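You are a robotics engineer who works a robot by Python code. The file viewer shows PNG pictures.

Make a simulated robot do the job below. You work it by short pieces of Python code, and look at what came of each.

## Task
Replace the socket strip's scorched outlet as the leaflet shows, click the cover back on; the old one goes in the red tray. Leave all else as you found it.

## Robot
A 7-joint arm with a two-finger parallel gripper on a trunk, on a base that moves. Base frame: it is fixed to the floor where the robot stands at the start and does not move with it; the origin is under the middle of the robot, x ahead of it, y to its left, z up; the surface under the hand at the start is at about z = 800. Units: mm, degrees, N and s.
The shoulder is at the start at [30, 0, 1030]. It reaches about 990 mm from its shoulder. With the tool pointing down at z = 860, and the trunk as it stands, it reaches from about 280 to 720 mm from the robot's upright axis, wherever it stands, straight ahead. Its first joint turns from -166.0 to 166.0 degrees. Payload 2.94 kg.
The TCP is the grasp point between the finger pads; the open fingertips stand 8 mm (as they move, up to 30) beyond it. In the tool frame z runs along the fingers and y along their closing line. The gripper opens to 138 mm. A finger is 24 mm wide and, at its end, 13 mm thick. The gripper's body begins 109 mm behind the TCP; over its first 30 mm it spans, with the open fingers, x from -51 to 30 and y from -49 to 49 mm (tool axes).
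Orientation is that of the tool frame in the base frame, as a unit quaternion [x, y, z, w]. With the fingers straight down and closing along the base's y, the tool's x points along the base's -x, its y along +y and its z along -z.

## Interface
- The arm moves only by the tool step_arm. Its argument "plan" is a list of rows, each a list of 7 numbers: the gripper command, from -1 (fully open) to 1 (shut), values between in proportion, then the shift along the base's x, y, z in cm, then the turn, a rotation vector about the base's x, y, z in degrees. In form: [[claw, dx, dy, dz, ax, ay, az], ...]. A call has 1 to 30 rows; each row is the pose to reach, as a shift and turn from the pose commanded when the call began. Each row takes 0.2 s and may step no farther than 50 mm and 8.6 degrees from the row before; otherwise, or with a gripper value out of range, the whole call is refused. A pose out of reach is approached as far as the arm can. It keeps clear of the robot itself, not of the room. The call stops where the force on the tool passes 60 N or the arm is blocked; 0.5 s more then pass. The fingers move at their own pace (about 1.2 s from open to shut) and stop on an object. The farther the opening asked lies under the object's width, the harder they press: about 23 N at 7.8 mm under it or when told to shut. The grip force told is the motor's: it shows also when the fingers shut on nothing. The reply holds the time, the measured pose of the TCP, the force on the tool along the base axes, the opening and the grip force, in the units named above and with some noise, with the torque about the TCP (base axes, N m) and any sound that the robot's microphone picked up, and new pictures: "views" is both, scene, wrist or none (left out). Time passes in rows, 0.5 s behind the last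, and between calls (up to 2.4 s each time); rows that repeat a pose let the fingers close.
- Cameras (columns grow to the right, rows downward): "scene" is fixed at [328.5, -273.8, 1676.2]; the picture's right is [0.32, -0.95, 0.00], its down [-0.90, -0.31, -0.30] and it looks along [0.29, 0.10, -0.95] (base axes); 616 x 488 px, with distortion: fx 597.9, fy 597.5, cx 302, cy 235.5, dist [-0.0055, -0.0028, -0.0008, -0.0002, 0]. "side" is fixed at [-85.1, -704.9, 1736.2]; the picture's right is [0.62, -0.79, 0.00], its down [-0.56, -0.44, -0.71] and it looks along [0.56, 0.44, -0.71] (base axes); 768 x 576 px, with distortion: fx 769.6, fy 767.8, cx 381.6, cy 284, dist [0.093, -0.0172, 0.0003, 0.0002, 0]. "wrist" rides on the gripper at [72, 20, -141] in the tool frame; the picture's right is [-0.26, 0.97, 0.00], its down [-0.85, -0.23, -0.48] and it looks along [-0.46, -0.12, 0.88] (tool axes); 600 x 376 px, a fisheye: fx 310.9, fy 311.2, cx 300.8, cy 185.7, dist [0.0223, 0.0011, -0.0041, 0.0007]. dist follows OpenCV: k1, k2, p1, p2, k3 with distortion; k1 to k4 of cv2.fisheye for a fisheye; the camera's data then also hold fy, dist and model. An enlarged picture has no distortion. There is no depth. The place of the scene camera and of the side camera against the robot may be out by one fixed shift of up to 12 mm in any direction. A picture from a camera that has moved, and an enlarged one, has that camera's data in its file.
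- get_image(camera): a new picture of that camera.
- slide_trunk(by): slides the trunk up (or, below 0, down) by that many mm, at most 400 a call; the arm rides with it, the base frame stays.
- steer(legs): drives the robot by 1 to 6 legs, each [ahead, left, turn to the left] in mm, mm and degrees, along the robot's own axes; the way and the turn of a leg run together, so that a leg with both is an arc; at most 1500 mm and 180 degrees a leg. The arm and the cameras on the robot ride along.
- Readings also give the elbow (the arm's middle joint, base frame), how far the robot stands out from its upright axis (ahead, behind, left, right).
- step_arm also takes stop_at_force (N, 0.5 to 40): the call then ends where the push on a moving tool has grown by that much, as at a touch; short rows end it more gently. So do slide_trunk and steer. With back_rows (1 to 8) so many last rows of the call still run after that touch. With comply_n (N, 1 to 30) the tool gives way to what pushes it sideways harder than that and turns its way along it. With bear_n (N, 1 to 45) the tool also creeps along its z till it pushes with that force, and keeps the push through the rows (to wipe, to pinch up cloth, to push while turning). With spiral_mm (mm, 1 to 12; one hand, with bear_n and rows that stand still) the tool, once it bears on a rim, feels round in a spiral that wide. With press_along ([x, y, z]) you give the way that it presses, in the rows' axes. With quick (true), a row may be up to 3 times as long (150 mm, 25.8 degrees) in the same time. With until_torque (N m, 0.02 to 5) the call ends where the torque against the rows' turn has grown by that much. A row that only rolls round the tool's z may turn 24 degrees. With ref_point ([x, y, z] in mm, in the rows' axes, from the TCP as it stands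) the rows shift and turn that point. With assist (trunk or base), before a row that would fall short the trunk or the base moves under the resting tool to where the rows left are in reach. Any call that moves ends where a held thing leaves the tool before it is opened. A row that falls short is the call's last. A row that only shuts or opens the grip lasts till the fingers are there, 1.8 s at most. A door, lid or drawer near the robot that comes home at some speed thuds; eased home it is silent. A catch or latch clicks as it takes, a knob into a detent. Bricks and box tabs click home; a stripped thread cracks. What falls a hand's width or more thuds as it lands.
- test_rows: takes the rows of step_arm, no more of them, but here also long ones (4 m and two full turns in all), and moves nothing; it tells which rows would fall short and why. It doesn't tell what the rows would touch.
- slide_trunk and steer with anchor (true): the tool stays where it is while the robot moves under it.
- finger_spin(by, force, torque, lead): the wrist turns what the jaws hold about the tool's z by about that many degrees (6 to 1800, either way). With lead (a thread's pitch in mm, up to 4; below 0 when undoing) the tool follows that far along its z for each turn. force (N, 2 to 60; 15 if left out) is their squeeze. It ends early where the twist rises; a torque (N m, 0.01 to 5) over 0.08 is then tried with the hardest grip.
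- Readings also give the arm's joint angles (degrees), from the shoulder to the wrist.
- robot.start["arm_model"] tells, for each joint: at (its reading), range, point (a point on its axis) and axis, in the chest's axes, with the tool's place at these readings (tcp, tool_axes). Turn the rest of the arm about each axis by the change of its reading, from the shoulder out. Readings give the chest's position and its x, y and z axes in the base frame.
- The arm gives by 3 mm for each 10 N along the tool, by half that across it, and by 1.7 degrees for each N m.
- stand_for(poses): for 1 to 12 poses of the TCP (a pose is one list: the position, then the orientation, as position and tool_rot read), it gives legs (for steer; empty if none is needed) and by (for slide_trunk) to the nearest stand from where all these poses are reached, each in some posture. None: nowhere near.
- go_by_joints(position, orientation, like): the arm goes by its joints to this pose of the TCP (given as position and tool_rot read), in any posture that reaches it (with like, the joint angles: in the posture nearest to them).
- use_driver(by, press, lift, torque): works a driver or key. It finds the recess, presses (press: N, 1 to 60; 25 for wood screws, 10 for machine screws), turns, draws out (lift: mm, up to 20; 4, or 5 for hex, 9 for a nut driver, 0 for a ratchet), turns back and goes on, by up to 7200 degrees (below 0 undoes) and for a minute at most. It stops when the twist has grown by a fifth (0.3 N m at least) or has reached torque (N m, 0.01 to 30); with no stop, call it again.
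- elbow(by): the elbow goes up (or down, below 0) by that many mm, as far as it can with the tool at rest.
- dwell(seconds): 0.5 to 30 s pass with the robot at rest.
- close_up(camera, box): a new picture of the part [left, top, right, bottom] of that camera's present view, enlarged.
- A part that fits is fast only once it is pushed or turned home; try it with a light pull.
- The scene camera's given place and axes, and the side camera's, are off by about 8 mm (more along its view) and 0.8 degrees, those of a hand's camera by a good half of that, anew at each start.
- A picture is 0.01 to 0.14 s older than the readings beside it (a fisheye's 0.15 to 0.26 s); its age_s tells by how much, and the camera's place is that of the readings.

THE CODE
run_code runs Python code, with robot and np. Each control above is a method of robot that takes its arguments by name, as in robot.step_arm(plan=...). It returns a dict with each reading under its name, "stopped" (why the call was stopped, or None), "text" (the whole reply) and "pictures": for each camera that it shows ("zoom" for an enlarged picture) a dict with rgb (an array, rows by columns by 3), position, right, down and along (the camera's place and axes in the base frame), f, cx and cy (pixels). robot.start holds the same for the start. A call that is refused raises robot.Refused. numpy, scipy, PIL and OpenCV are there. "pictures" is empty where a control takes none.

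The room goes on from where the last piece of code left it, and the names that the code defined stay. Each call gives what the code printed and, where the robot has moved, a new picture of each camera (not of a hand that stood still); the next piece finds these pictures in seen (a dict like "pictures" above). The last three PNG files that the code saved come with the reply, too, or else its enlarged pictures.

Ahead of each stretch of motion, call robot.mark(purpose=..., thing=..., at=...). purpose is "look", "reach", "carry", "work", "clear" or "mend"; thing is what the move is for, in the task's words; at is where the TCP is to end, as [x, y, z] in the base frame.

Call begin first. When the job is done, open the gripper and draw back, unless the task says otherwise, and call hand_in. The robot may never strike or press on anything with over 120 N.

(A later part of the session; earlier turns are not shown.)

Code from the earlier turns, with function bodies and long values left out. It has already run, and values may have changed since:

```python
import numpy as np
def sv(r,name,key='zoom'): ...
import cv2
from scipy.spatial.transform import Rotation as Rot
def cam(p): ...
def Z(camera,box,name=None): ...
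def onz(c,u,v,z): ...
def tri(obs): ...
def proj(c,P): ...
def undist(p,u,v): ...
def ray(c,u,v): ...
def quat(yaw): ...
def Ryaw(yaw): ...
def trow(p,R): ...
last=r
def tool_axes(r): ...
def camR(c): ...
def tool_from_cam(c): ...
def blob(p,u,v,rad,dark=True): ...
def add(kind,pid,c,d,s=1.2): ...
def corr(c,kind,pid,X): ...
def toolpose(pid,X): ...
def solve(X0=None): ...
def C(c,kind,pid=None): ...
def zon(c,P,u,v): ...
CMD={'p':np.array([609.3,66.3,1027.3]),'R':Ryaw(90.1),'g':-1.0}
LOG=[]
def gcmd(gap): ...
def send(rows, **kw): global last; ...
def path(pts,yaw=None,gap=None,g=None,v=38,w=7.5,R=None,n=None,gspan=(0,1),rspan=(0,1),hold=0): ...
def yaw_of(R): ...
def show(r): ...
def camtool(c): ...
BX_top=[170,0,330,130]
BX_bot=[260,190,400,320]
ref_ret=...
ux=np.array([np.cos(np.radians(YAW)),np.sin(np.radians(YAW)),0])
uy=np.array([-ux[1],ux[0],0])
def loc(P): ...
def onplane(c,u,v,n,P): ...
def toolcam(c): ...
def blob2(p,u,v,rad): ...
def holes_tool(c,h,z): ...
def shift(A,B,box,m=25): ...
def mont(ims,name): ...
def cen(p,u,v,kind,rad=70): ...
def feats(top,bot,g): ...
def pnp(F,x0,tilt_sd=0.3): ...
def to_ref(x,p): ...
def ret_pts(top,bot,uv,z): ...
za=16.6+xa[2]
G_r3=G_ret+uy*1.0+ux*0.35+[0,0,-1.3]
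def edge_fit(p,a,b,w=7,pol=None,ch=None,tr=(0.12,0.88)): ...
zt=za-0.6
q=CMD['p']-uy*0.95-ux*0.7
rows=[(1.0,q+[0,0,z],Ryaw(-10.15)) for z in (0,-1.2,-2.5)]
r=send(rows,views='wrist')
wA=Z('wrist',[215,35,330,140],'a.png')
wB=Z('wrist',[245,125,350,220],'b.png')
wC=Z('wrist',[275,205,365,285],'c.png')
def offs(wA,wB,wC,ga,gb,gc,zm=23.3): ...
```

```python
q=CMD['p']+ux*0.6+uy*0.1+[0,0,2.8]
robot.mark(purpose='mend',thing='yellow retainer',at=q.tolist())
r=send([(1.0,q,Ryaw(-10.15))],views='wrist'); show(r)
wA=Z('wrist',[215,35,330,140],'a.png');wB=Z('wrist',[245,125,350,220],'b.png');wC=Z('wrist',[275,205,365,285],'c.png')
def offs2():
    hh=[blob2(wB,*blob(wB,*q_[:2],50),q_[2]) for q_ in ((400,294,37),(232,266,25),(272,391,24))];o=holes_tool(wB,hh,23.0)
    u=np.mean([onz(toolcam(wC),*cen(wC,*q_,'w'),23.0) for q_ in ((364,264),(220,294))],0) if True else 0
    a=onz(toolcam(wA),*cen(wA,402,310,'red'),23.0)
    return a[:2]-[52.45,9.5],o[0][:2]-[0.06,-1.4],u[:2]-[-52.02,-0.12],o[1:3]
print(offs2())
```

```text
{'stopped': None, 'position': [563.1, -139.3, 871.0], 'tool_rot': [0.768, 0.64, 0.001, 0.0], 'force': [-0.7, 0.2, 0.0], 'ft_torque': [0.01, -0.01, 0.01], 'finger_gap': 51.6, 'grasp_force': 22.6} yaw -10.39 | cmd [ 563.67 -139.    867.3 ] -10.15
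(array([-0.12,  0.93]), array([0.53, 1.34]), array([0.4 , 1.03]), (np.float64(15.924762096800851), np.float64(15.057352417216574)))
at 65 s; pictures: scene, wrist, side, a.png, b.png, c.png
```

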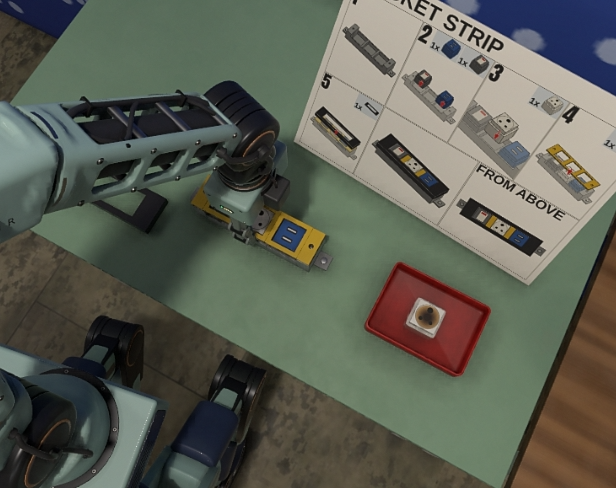

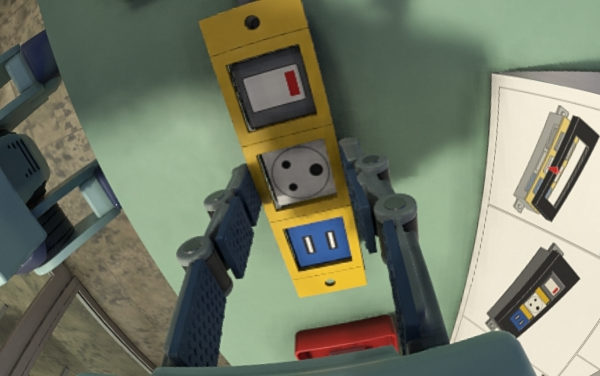

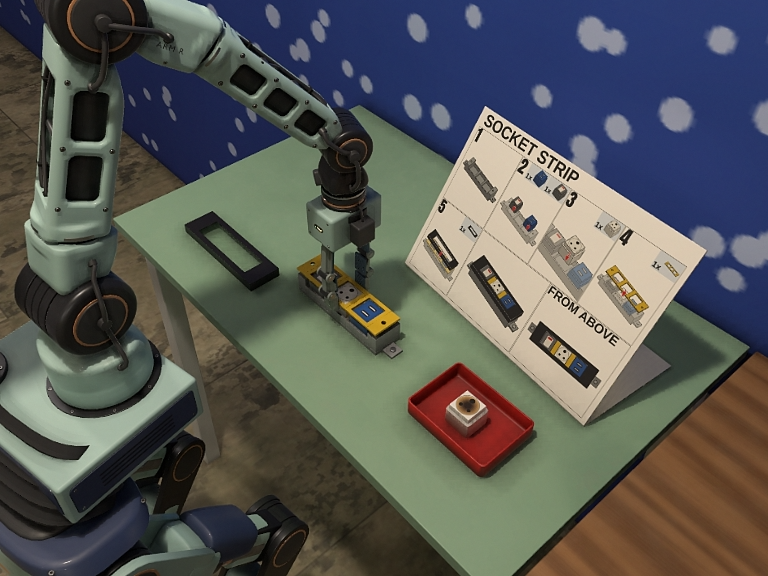

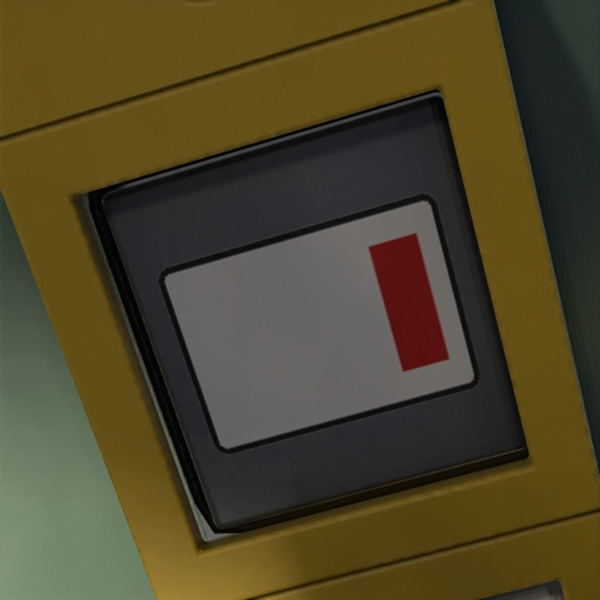

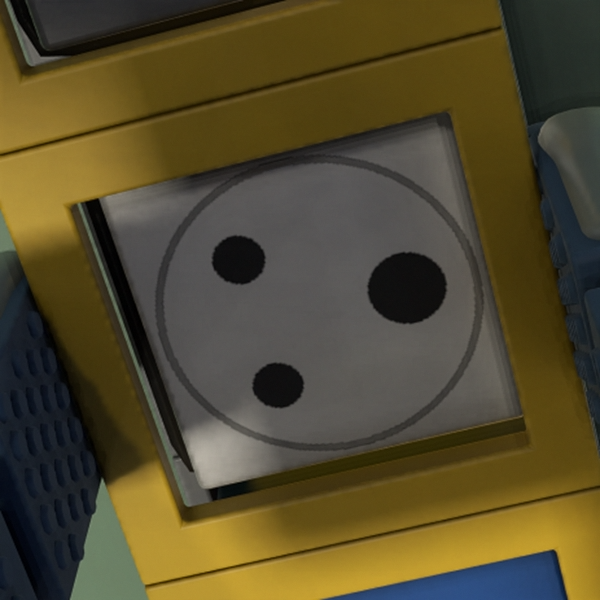

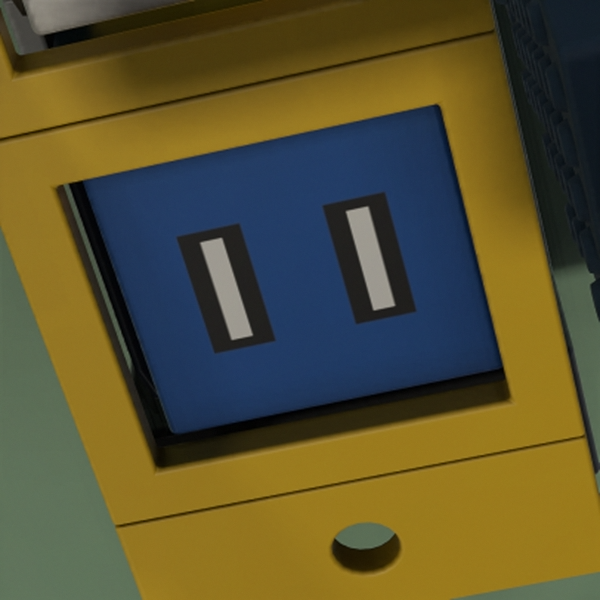

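```python
q=CMD['p']+ux*0.7+uy*0.15+[0,0,0.8]
r=send([(1.0,q,Ryaw(-10.15))],views='wrist'); show(r)
wA=Z('wrist',[215,35,330,140],'a.png');wB=Z('wrist',[245,125,350,220],'b.png');wC=Z('wrist',[275,205,365,285],'c.png')
print(offs2())
```

```text
{'stopped': None, 'position': [563.1, -137.6, 870.5], 'tool_rot': [0.768, 0.64, 0.0, 0.0], 'force': [-0.4, 0.7, -0.8], 'ft_torque': [0.01, 0.0, 0.01], 'finger_gap': 51.6, 'grasp_force': 22.8} yaw -10.39 | cmd [ 564.39 -138.97  868.1 ] -10.15
(array([-0.07,  1.  ]), array([0.63, 1.45]), array([0.54, 1.14]), (np.float64(15.908369427707346), np.float64(15.041544716953611)))
at 66 s; pictures: scene, wrist, side, a.png, b.png, c.png
```

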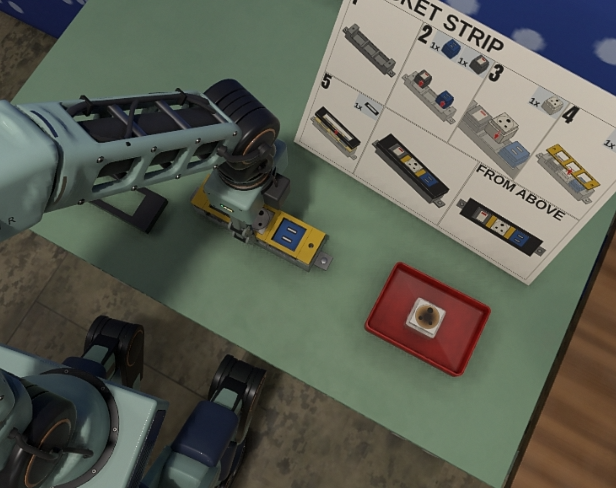

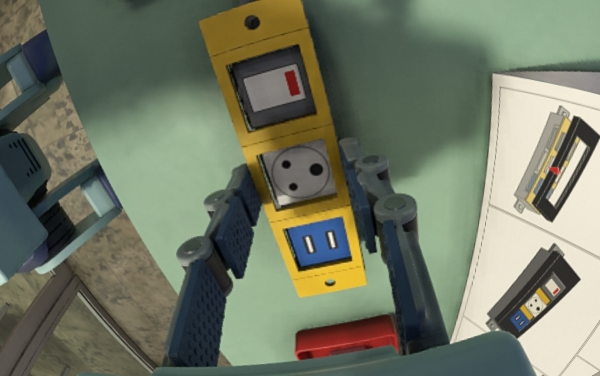

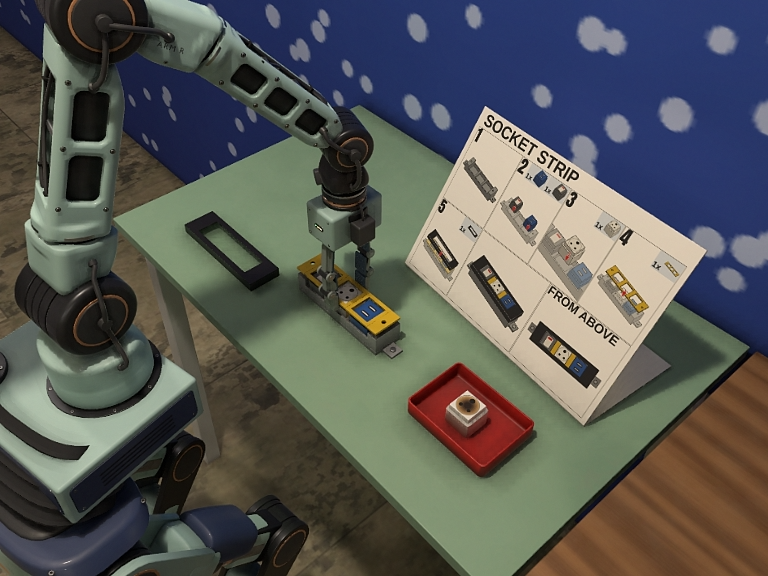

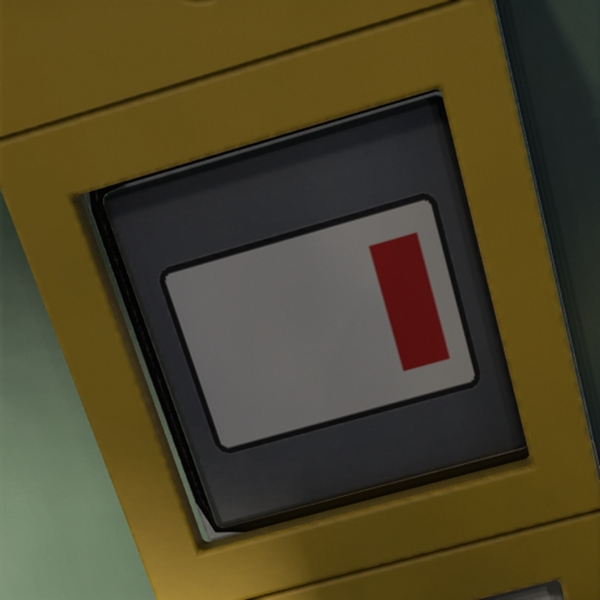

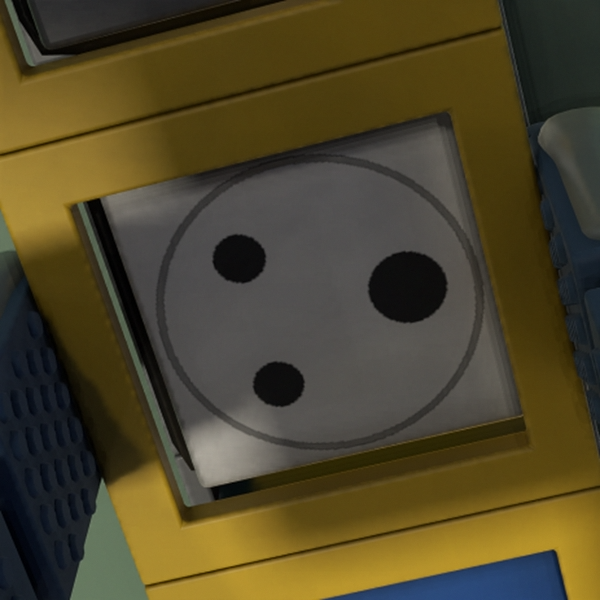

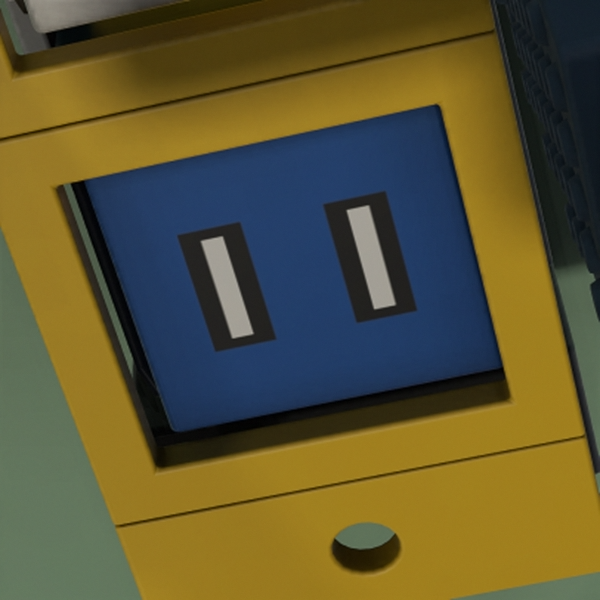

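```python
am=robot.start['arm_model']
def fk(q):
    Rr=np.eye(3);t=np.zeros(3)
    for i in range(7):
        a=np.array(am['axis'][i]);p=np.array(am['point'][i]);Ri=Rot.from_rotvec(a/np.linalg.norm(a)*np.radians(q[i]-am['at'][i])).as_matrix()
        t=t+Rr@(p-Ri@p);Rr=Rr@Ri
    return Rr@np.array(am['tcp'])+t,Rr@np.array(am['tool_axes']).T
for c,l in LOG:
    if abs(c['p'][0]-563)<5 and abs(c['p'][1]+139)<5:
        p,Rr=fk(l['joint angles']);print(c['p'],l['position'],l['joint angles'],(p+l['chest position']).round(1),l['tool_rot'],l['force'])
```

```text
[ 564.3 -138.6  900. ] [564.7, -138.0, 900.4] [8.5, 9.8, -14.0, 122.0, 3.1, 48.5, 76.0] [ 565.5 -137.6  900.7] [0.768, 0.641, 0.0, -0.001] [0.1, -0.1, 0.4]
[ 563.4 -139.3  859. ] [564.7, -140.6, 859.7] [9.3, 14.4, -13.8, 124.2, 5.0, 42.1, 74.0] [ 564.7 -139.7  860.5] [0.768, 0.641, -0.001, -0.002] [-0.2, 0.0, 0.2]
[ 563.4 -139.3  873. ] [563.6, -138.2, 874.4] [8.9, 12.8, -14.0, 123.7, 4.3, 44.2, 74.8] [ 563.8 -138.6  873.2] [0.768, 0.641, -0.001, -0.002] [-0.1, -0.2, -0.3]
[ 563.4 -139.1  860. ] [565.6, -136.7, 860.9] [8.6, 14.1, -14.2, 124.6, 5.2, 41.7, 74.2] [ 565.  -137.3  860.8] [0.768, 0.64, 0.001, 0.001] [0.5, -1.2, 0.9]
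[ 563.4 -139.1  885. ] [563.9, -137.0, 886.3] [8.2, 11.2, -14.7, 123.3, 3.9, 45.8, 75.1] [ 563.7 -138.7  885.6] [0.768, 0.64, 0.001, 0.003] [0.0, 0.8, -0.7]
[ 563.4 -139.3  856. ] [564.2, -139.1, 857.0] [8.5, 14.8, -14.8, 124.6, 5.9, 41.1, 72.9] [ 565.2 -139.7  856.5] [0.767, 0.642, 0.002, 0.0] [0.3, 0.7, -0.1]
[ 563.4 -139.3  880. ] [563.2, -138.1, 880.1] [7.8, 11.9, -15.3, 123.5, 4.7, 45.0, 74.2] [ 564.4 -138.5  880.4] [0.767, 0.642, 0.003, 0.0] [0.0, 0.1, -0.6]
[ 563.4 -139.3  880. ] [564.1, -139.2, 880.2] [4.1, 12.4, -19.4, 123.3, 5.8, 45.3, 73.3] [ 564.2 -139.1  879.8] [0.768, 0.64, 0.0, -0.002] [0.0, -0.8, -0.8]
[ 563.73 -139.46  856.5 ] [563.7, -138.5, 858.4] [4.7, 15.0, -18.9, 124.5, 7.3, 41.7, 72.0] [ 564.3 -138.9  857.6] [0.768, 0.64, 0.0, -0.001] [-0.5, -1.2, -1.2]
[ 564.27 -139.56  854.1 ] [564.1, -138.6, 858.2] [4.7, 15.1, -18.9, 124.4, 7.4, 41.6, 72.0] [ 565.  -139.1  857.7] [0.768, 0.64, 0.0, -0.001] [-2.2, -1.0, 5.4]
[ 564.27 -139.56  855.1 ] [564.3, -139.4, 856.4] [4.8, 15.3, -18.8, 124.5, 7.5, 41.3, 71.9] [ 565.3 -139.1  855.7] [0.769, 0.64, 0.001, -0.001] [0.7, -0.6, -0.5]
[ 563.4 -139.1  876. ] [564.5, -138.3, 876.9] [4.7, 12.7, -18.7, 123.6, 5.7, 44.6, 73.4] [ 564.  -139.1  876.2] [0.767, 0.641, 0.001, 0.0] [-0.6, -0.6, -0.8]
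[ 565.3 -136.6  868.8] [565.3, -136.6, 868.8] [4.7, 13.5, -18.5, 123.9, 6.2, 43.4, 73.2] [ 565.7 -137.8  869.6] [0.767, 0.641, 0.001, 0.0] [0.0, 0.4, 0.0]
[ 563.06 -138.99  864.5 ] [563.1, -139.2, 870.9] [4.9, 13.2, -18.5, 124.3, 6.3, 43.0, 72.9] [ 564.4 -138.3  869.8] [0.767, 0.641, 0.002, 0.002] [0.5, 1.9, 4.8]
[ 563.67 -139.    867.3 ] [563.1, -139.3, 871.0] [4.8, 13.3, -18.5, 124.2, 6.2, 43.2, 73.0] [ 564.4 -137.9  869.5] [0.768, 0.64, 0.001, 0.0] [-0.7, 0.2, 0.0]
[ 564.39 -138.97  868.1 ] [563.1, -137.6, 870.5] [4.7, 13.3, -18.5, 124.0, 6.1, 43.6, 73.2] [ 564.4 -137.4  870.4] [0.768, 0.64, 0.0, 0.0] [-0.4, 0.7, -0.8]
at 66 s; pictures: none, as the robot has not moved
```

```python
q=CMD['p']+ux*0.9+uy*0.1
r=send([(1.0,q,Ryaw(-10.15))],views='wrist'); show(r);print(r['joint angles'])
wA=Z('wrist',[215,35,330,140],'a.png');wB=Z('wrist',[245,125,350,220],'b.png');wC=Z('wrist',[275,205,365,285],'c.png')
print(offs2())
```

```text
{'stopped': None, 'position': [564.8, -137.9, 871.5], 'tool_rot': [0.768, 0.64, 0.0, 0.0], 'force': [0.0, -0.1, -0.9], 'ft_torque': [-0.02, 0.01, -0.01], 'finger_gap': 51.6, 'grasp_force': 23.0} yaw -10.39 | cmd [ 565.29 -139.04  868.1 ] -10.15
[4.8, 13.5, -18.5, 123.8, 6.2, 43.6, 73.1]
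(array([-0.49,  0.21]), array([0.5 , 0.69]), array([0.69, 0.36]), (np.float64(15.826528112681833), np.float64(14.956943292382205)))
at 66 s; pictures: scene, wrist, side, a.png, b.png, c.png
```

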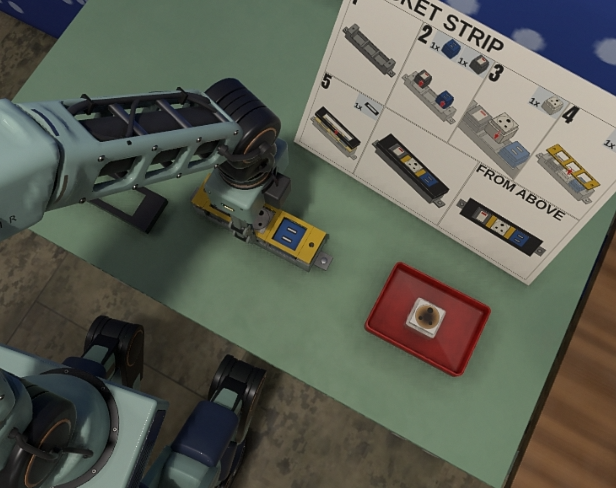

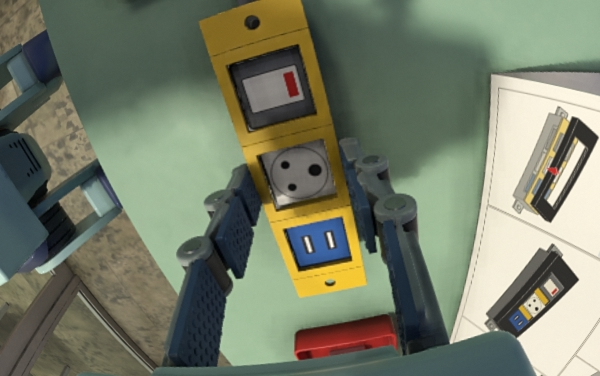

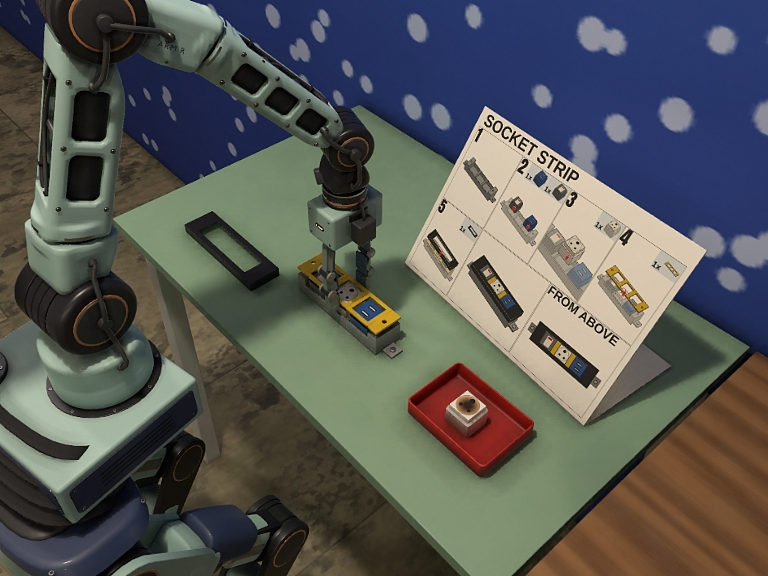

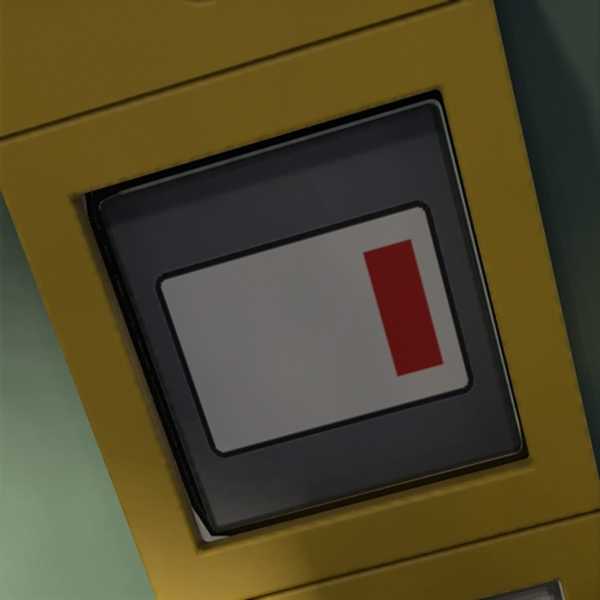

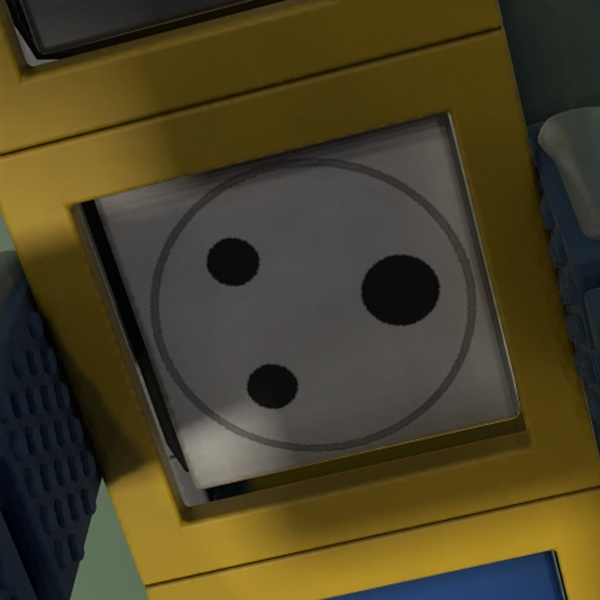

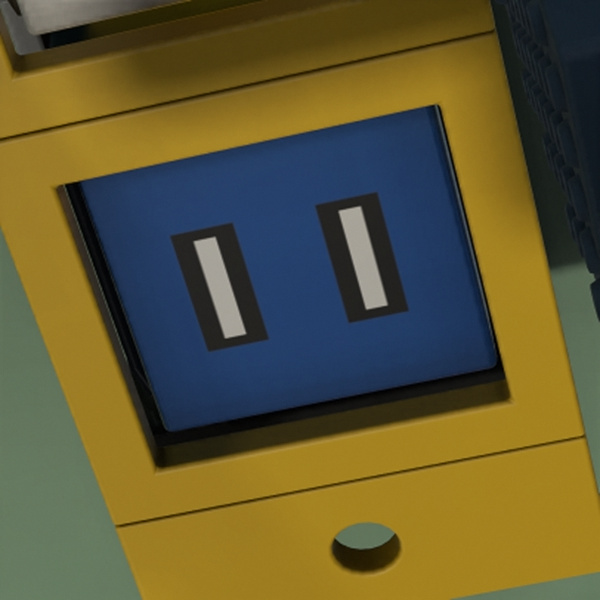

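```python
q=CMD['p']-uy*0.25+ux*0.1
robot.mark(purpose='work',thing='yellow retainer',at=(q+[0,0,-11]).tolist())
rows=[(1.0,q+[0,0,-z],Ryaw(-10.15)) for z in (1.2,2.6,4.5,7,9,10.3,11)]
r=send(rows,views='wrist',stop_at_force=7); show(r)
cur={'top':Z('wrist',BX_top),'bot':Z('wrist',BX_bot)}
mont([ref_ret['top'],cur['top']],'a.png');mont([ref_ret['bot'],cur['bot']],'b.png');Z('side',[280,235,420,365],'c.png');
```

```text
{'stopped': "stopped in row 4: the force on the tool changed by as much as was asked; the commanded pose now lies on the row's line, as far along as the tool got", 'position': [565.1, -138.6, 870.0], 'tool_rot': [0.768, 0.64, 0.0, 0.0], 'force': [0.4, -0.3, 0.9], 'ft_torque': [0.04, 0.03, -0.01], 'finger_gap': 51.6, 'grasp_force': 22.8} yaw -10.39 | cmd [ 565.1 -138.6  870. ] -10.39
["stopped in row 4: the force on the tool changed by as much as was asked; the commanded pose now lies on the row's line, as far along as the tool got"]
at 68 s; pictures: scene, wrist, side, a.png, b.png, c.png
```

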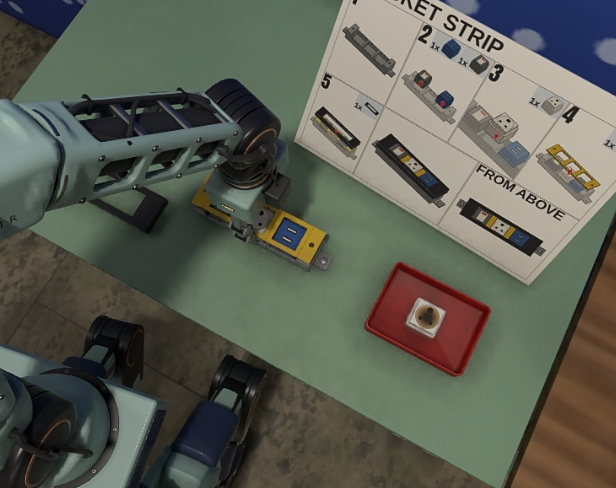

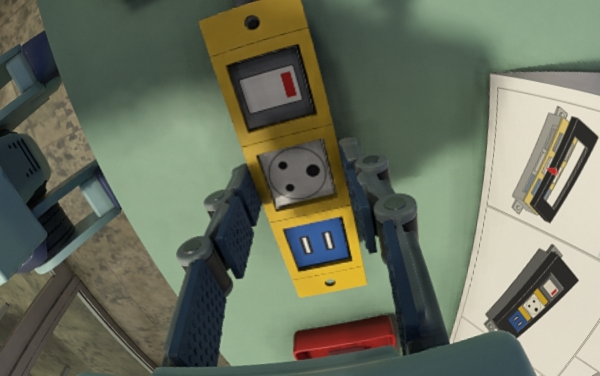

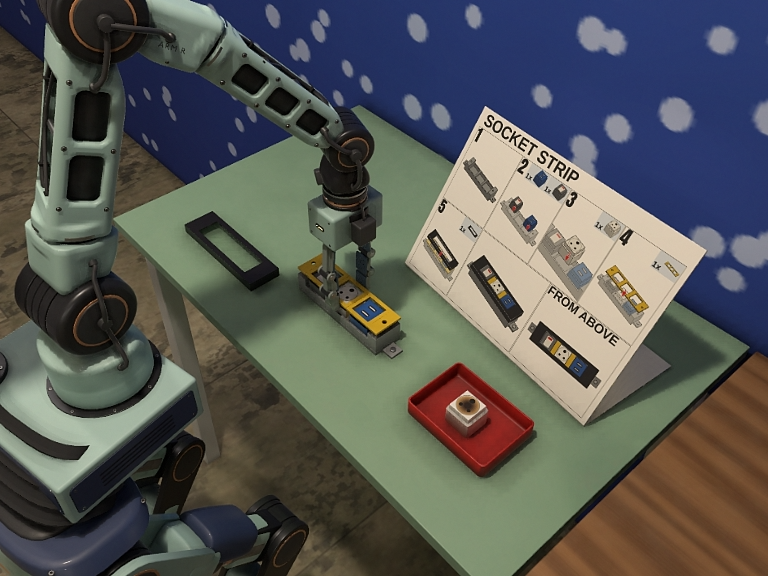

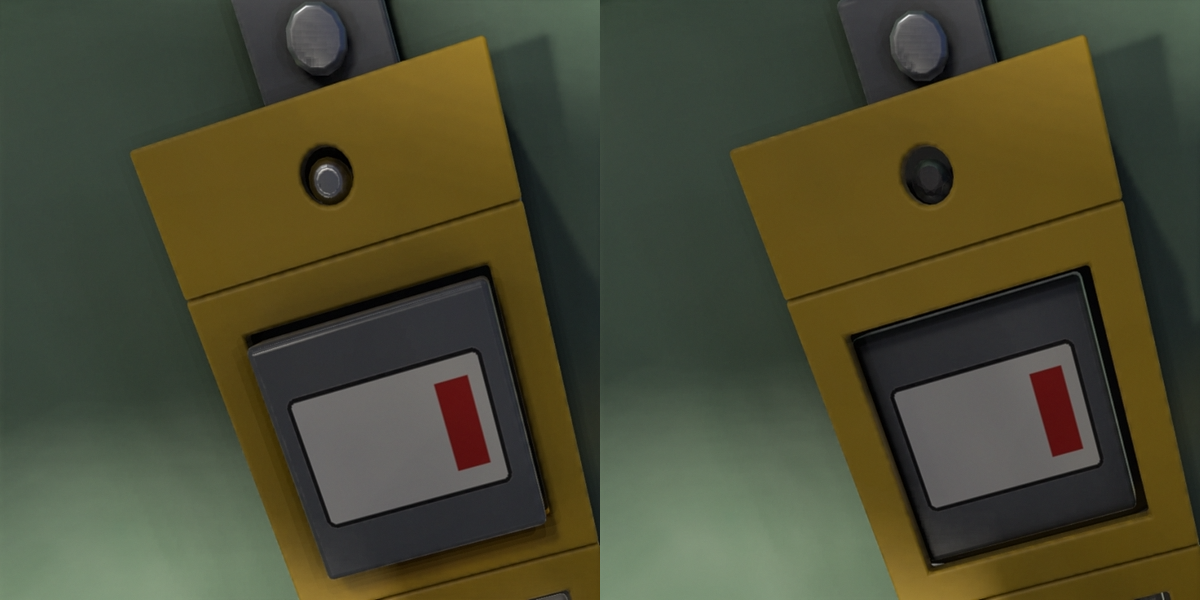

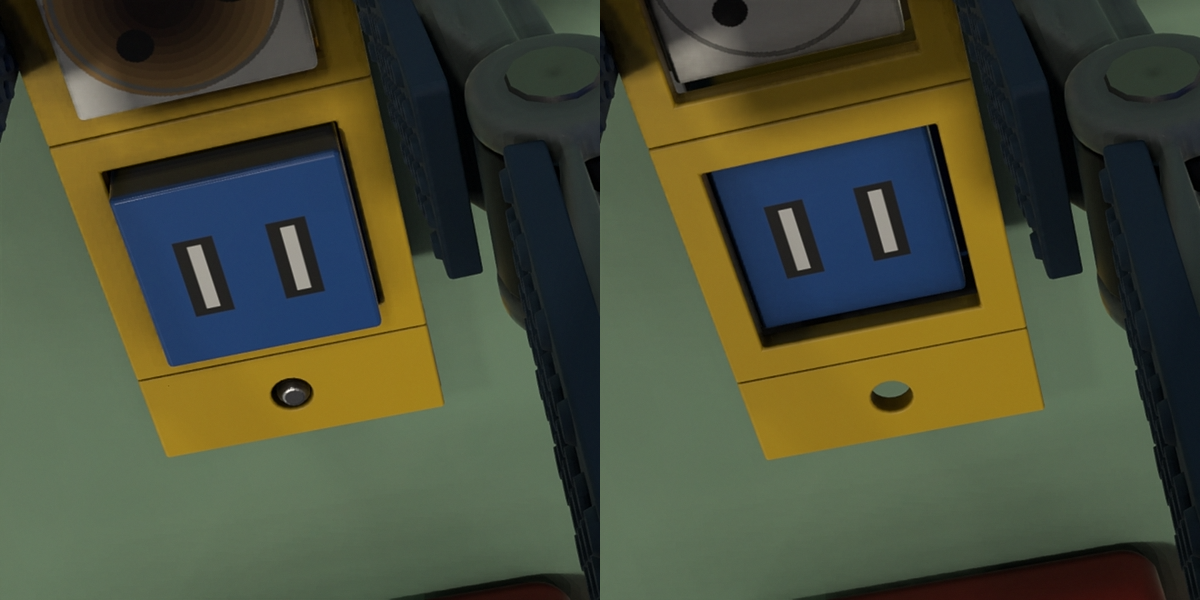

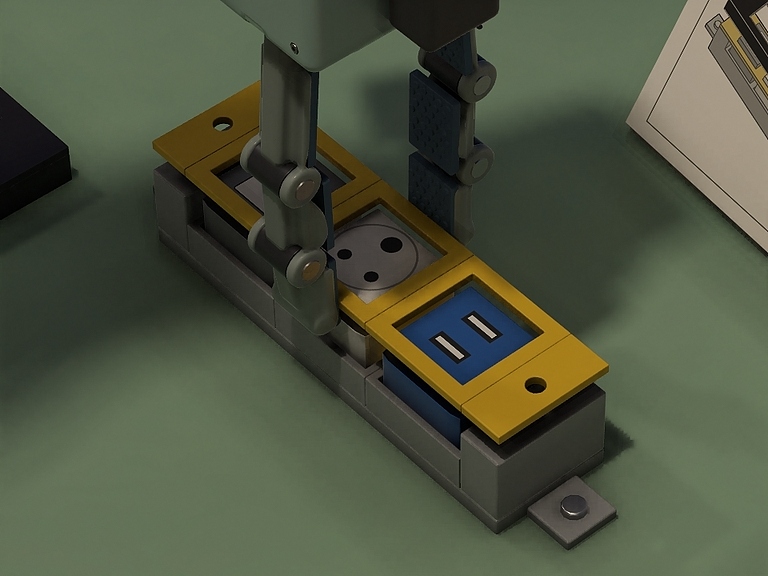

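```python
CMD.update(p=np.array([q[0],q[1],867.3]),R=Ryaw(-10.15))
wA=Z('wrist',[215,35,330,140],'a.png');wB=Z('wrist',[245,125,350,220],'b.png');wC=Z('wrist',[275,205,365,285],'c.png')
def offs2(d=(0,0)):
    hh=[blob2(wB,*blob(wB,q_[0]+d[0],q_[1]+d[1],50),q_[2]) for q_ in ((400,294,37),(232,266,25),(272,391,24))];o=holes_tool(wB,hh,23.0)
    z=23.0+(15.915/o[1]+15.05/o[2]-2)/2*168; o=holes_tool(wB,hh,z)
    u=np.mean([onz(toolcam(wC),*cen(wC,q_[0]+d[0],q_[1]+d[1],'w'),z) for q_ in ((364,264),(220,294))],0)
    a=onz(toolcam(wA),*cen(wA,402,310,'red'),z)
    return a[:2]-[52.45,9.5],o[0][:2]-[0.06,-1.4],u[:2]-[-52.02,-0.12],round(z-23,2)
print(offs2((-10,2)), last['joint angles'])
```

```text
(array([-0.23, -1.13]), array([ 0.5, -0.6]), array([ 0.4 , -0.96]), np.float64(0.01)) [4.8, 13.5, -18.5, 123.8, 6.2, 43.5, 73.0]
at 68 s; pictures: a.png, b.png, c.png
```

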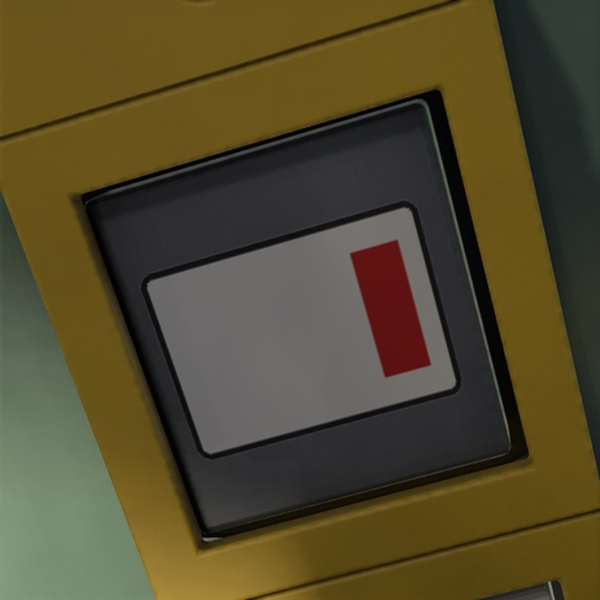

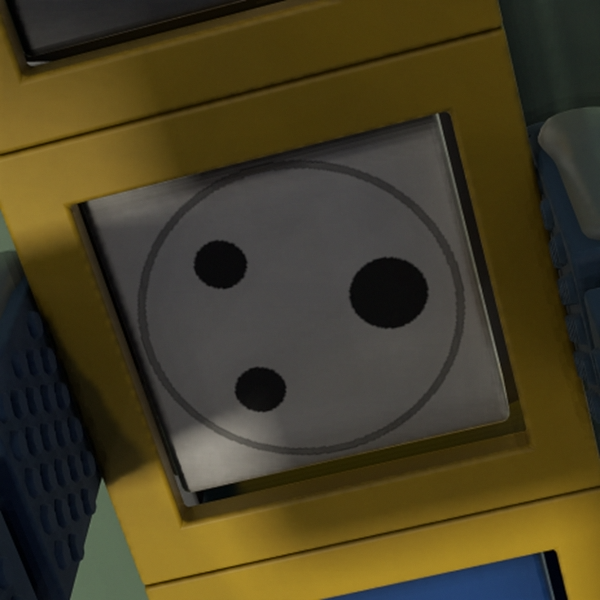

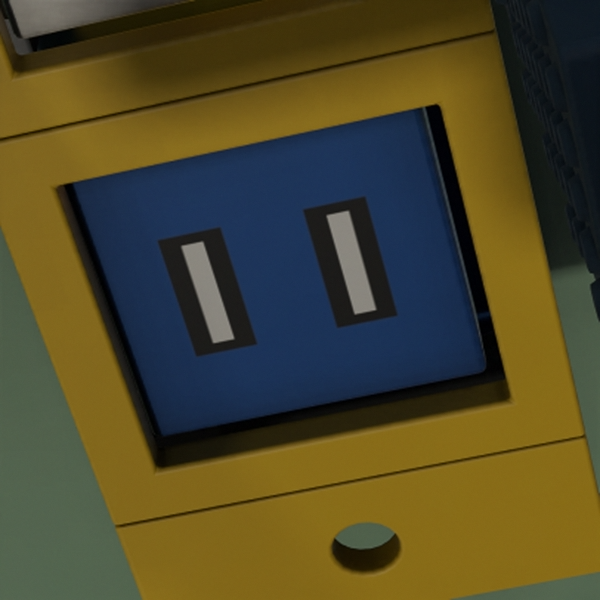

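```python
q=CMD['p'].copy()
robot.mark(purpose='mend',thing='yellow retainer',at=(q-ux*1.2+[0,0,-3]).tolist())
rows=[(1.0,q-ux*y+uy*0.1+[0,0,-z],Ryaw(-10.15)) for y,z in ((0.3,0.8),(0.7,1.4),(1.0,2.0),(1.2,2.8))]
r=send(rows,views='wrist'); show(r);print(r['joint angles'])
wA=Z('wrist',[215,35,330,140],'a.png');wB=Z('wrist',[245,125,350,220],'b.png');wC=Z('wrist',[275,205,365,285],'c.png')
print(offs2((-3,5)))
```

```text
{'stopped': None, 'position': [563.6, -139.3, 870.2], 'tool_rot': [0.768, 0.64, 0.0, 0.0], 'force': [0.1, -0.2, 5.2], 'ft_torque': [0.02, 0.06, -0.01], 'finger_gap': 51.6, 'grasp_force': 23.0} yaw -10.39 | cmd [ 564.18 -138.99  864.5 ] -10.15
[4.9, 13.5, -18.6, 123.9, 6.3, 43.4, 72.9]
(array([-0.04, -0.79]), array([0.76, 0.34]), array([ 0.38, -0.73]), np.float64(0.0))
at 68 s; pictures: scene, wrist, side, a.png, b.png, c.png
```

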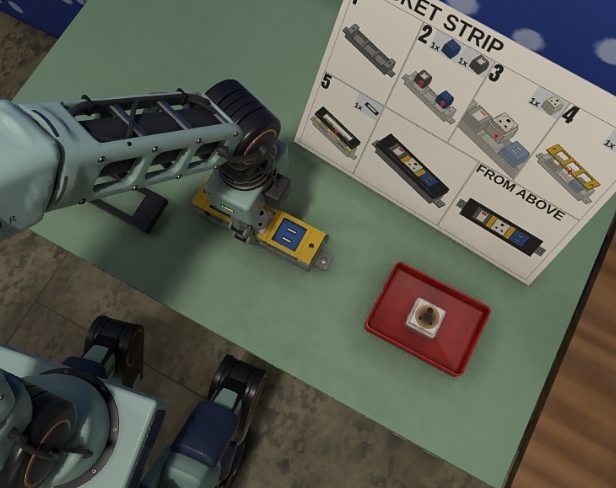

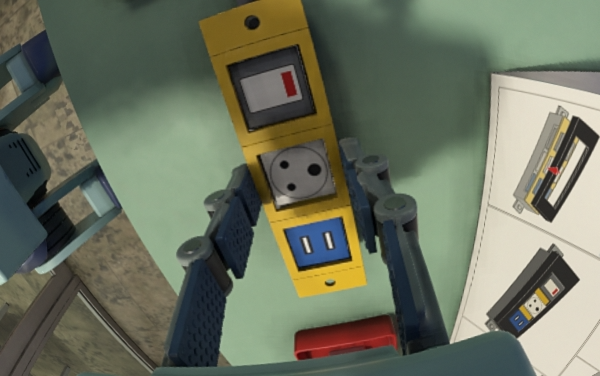

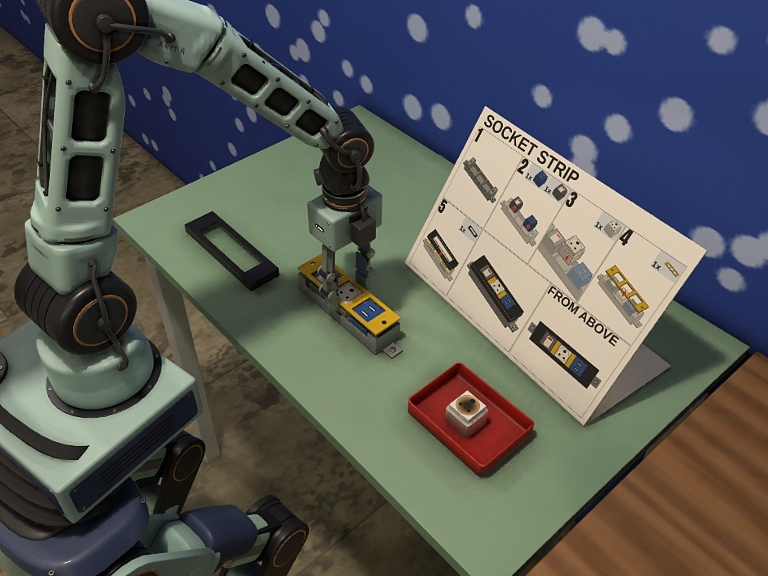

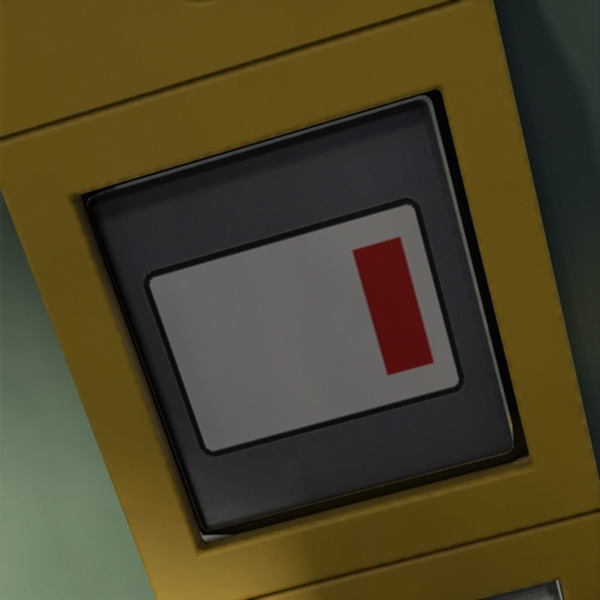

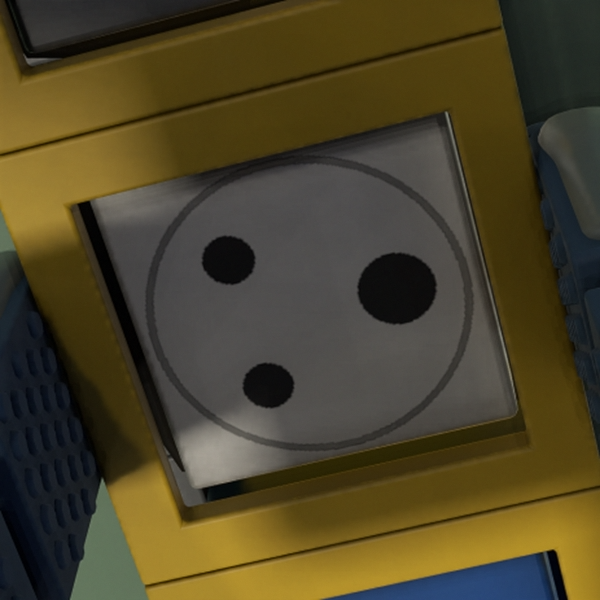

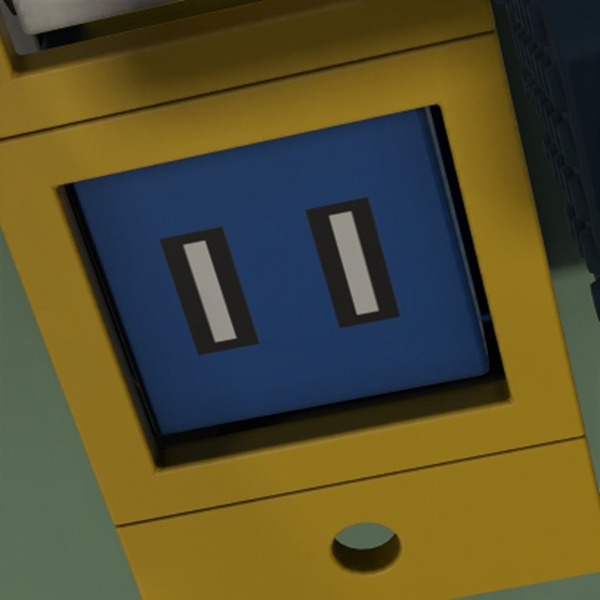

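```python
q=CMD['p']+uy*0.25
robot.mark(purpose='mend',thing='yellow retainer',at=(q+[0,0,3.4]).tolist())
rows=[(1.0,q+[0,0,z],Ryaw(-10.15)) for z in (3.5,6.5,5,3.4)]
r=send(rows,views='wrist'); show(r);print(r['joint angles'])
wA=Z('wrist',[215,35,330,140],'a.png');wB=Z('wrist',[245,125,350,220],'b.png');wC=Z('wrist',[275,205,365,285],'c.png')
print(offs2((-3,-2)))
```

```text
{'stopped': None, 'position': [563.3, -135.9, 869.9], 'tool_rot': [0.768, 0.64, 0.001, 0.0], 'force': [0.4, 0.1, -0.7], 'ft_torque': [0.02, -0.01, 0.05], 'finger_gap': 51.6, 'grasp_force': 22.4} yaw -10.39 | cmd [ 564.23 -138.74  867.9 ] -10.15
[4.7, 13.2, -18.6, 124.1, 6.1, 43.4, 73.1]
(array([-0.68, -0.05]), array([0.01, 0.11]), array([-0.06,  0.09]), np.float64(1.26))
at 70 s; pictures: scene, wrist, side, a.png, b.png, c.png
```

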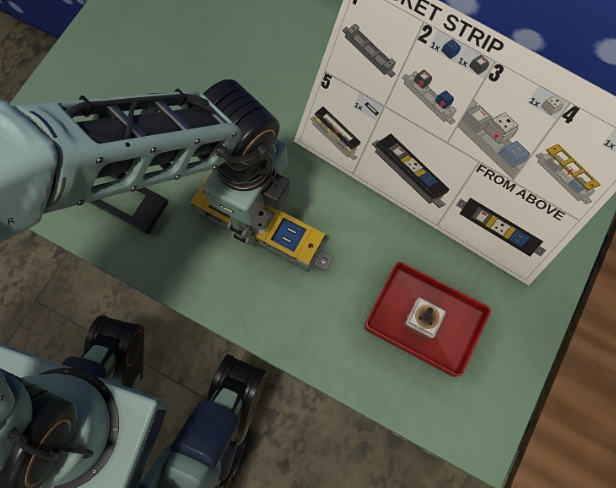

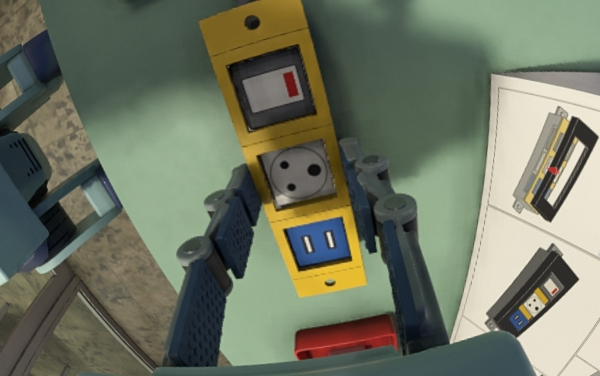

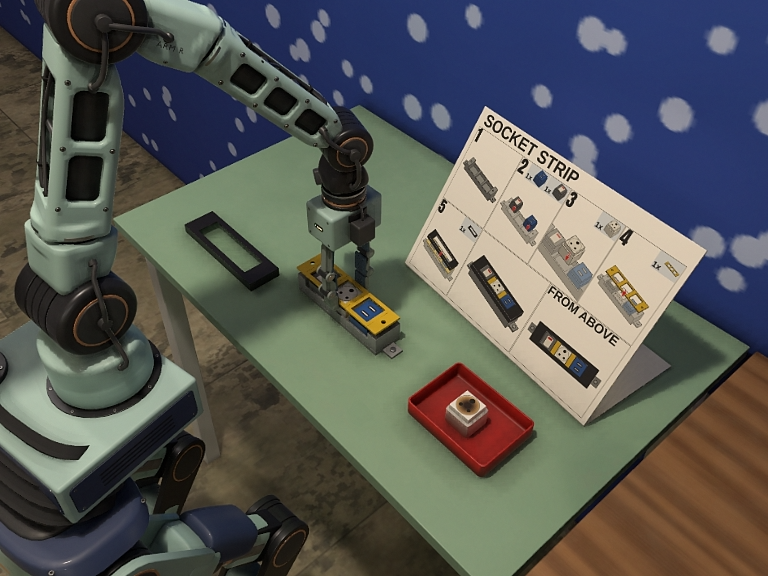

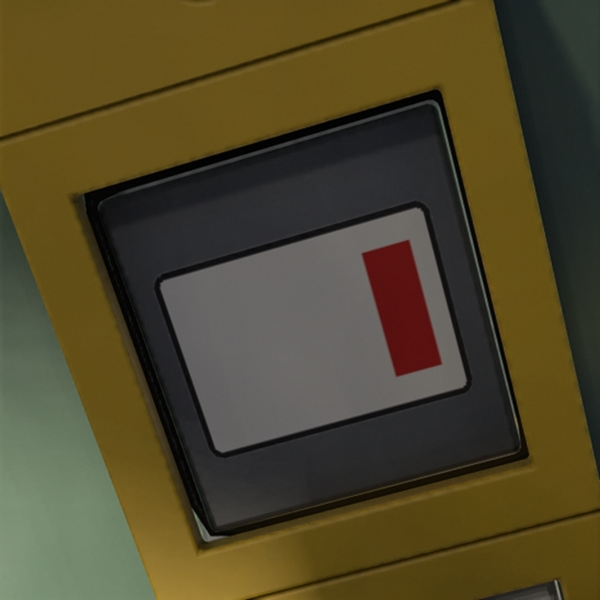

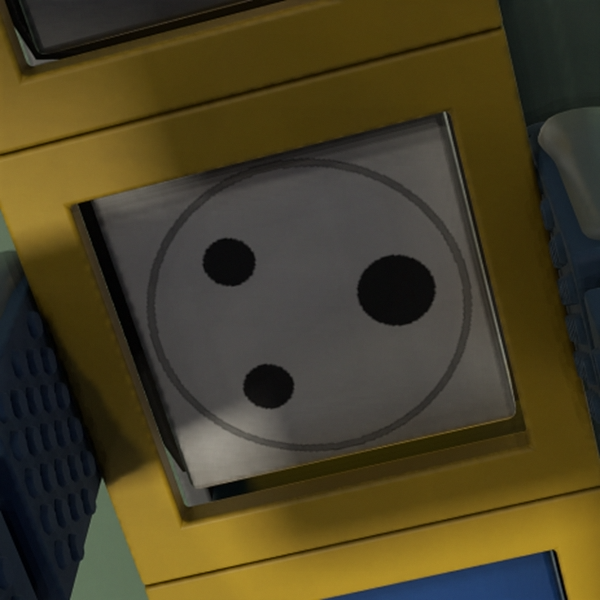

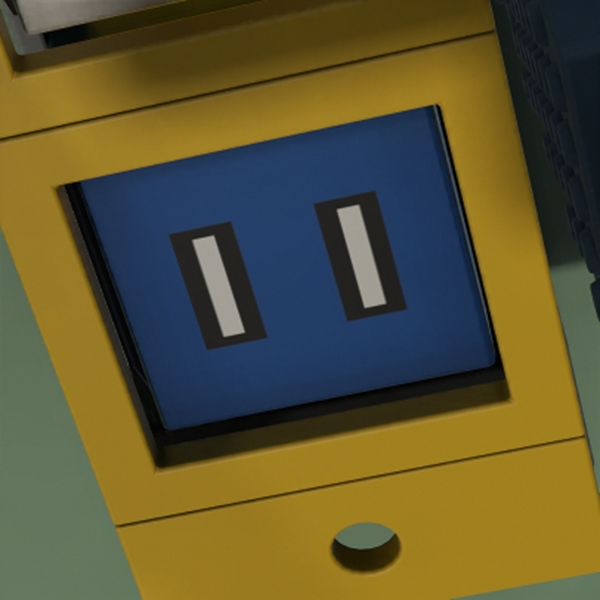

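```python
q=CMD['p']-uy*0.1
robot.mark(purpose='work',thing='yellow retainer',at=(q+[0,0,-11]).tolist())
rows=[(1.0,q+[0,0,-z],Ryaw(-10.15)) for z in (1.3,2.6,4)]
r=send(rows,views='wrist'); show(r)
if r['force'][2]<2:
    rows=[(1.0,q+[0,0,-z],Ryaw(-10.15)) for z in (6,8,9.8,11.2)]
    r=send(rows,views='wrist'); show(r)
cur={'top':Z('wrist',BX_top),'bot':Z('wrist',BX_bot)}
mont([ref_ret['top'],cur['top']],'a.png');mont([ref_ret['bot'],cur['bot']],'b.png');Z('side',[280,235,420,365],'c.png');
```

```text
{'stopped': None, 'position': [563.7, -137.4, 867.1], 'tool_rot': [0.768, 0.64, 0.0, 0.0], 'force': [0.6, 0.0, 0.1], 'ft_torque': [-0.02, 0.03, -0.01], 'finger_gap': 51.6, 'grasp_force': 23.4} yaw -10.39 | cmd [ 564.21 -138.84  863.9 ] -10.15
{'stopped': None, 'position': [563.7, -138.3, 859.0], 'tool_rot': [0.768, 0.641, 0.0, 0.0], 'force': [0.6, 0.7, 1.9], 'ft_torque': [-0.12, 0.05, 0.02], 'finger_gap': 51.6, 'grasp_force': 23.1} yaw -10.30 | cmd [ 564.21 -138.84  856.7 ] -10.15
at 72 s; pictures: scene, wrist, side, a.png, b.png, c.png
```

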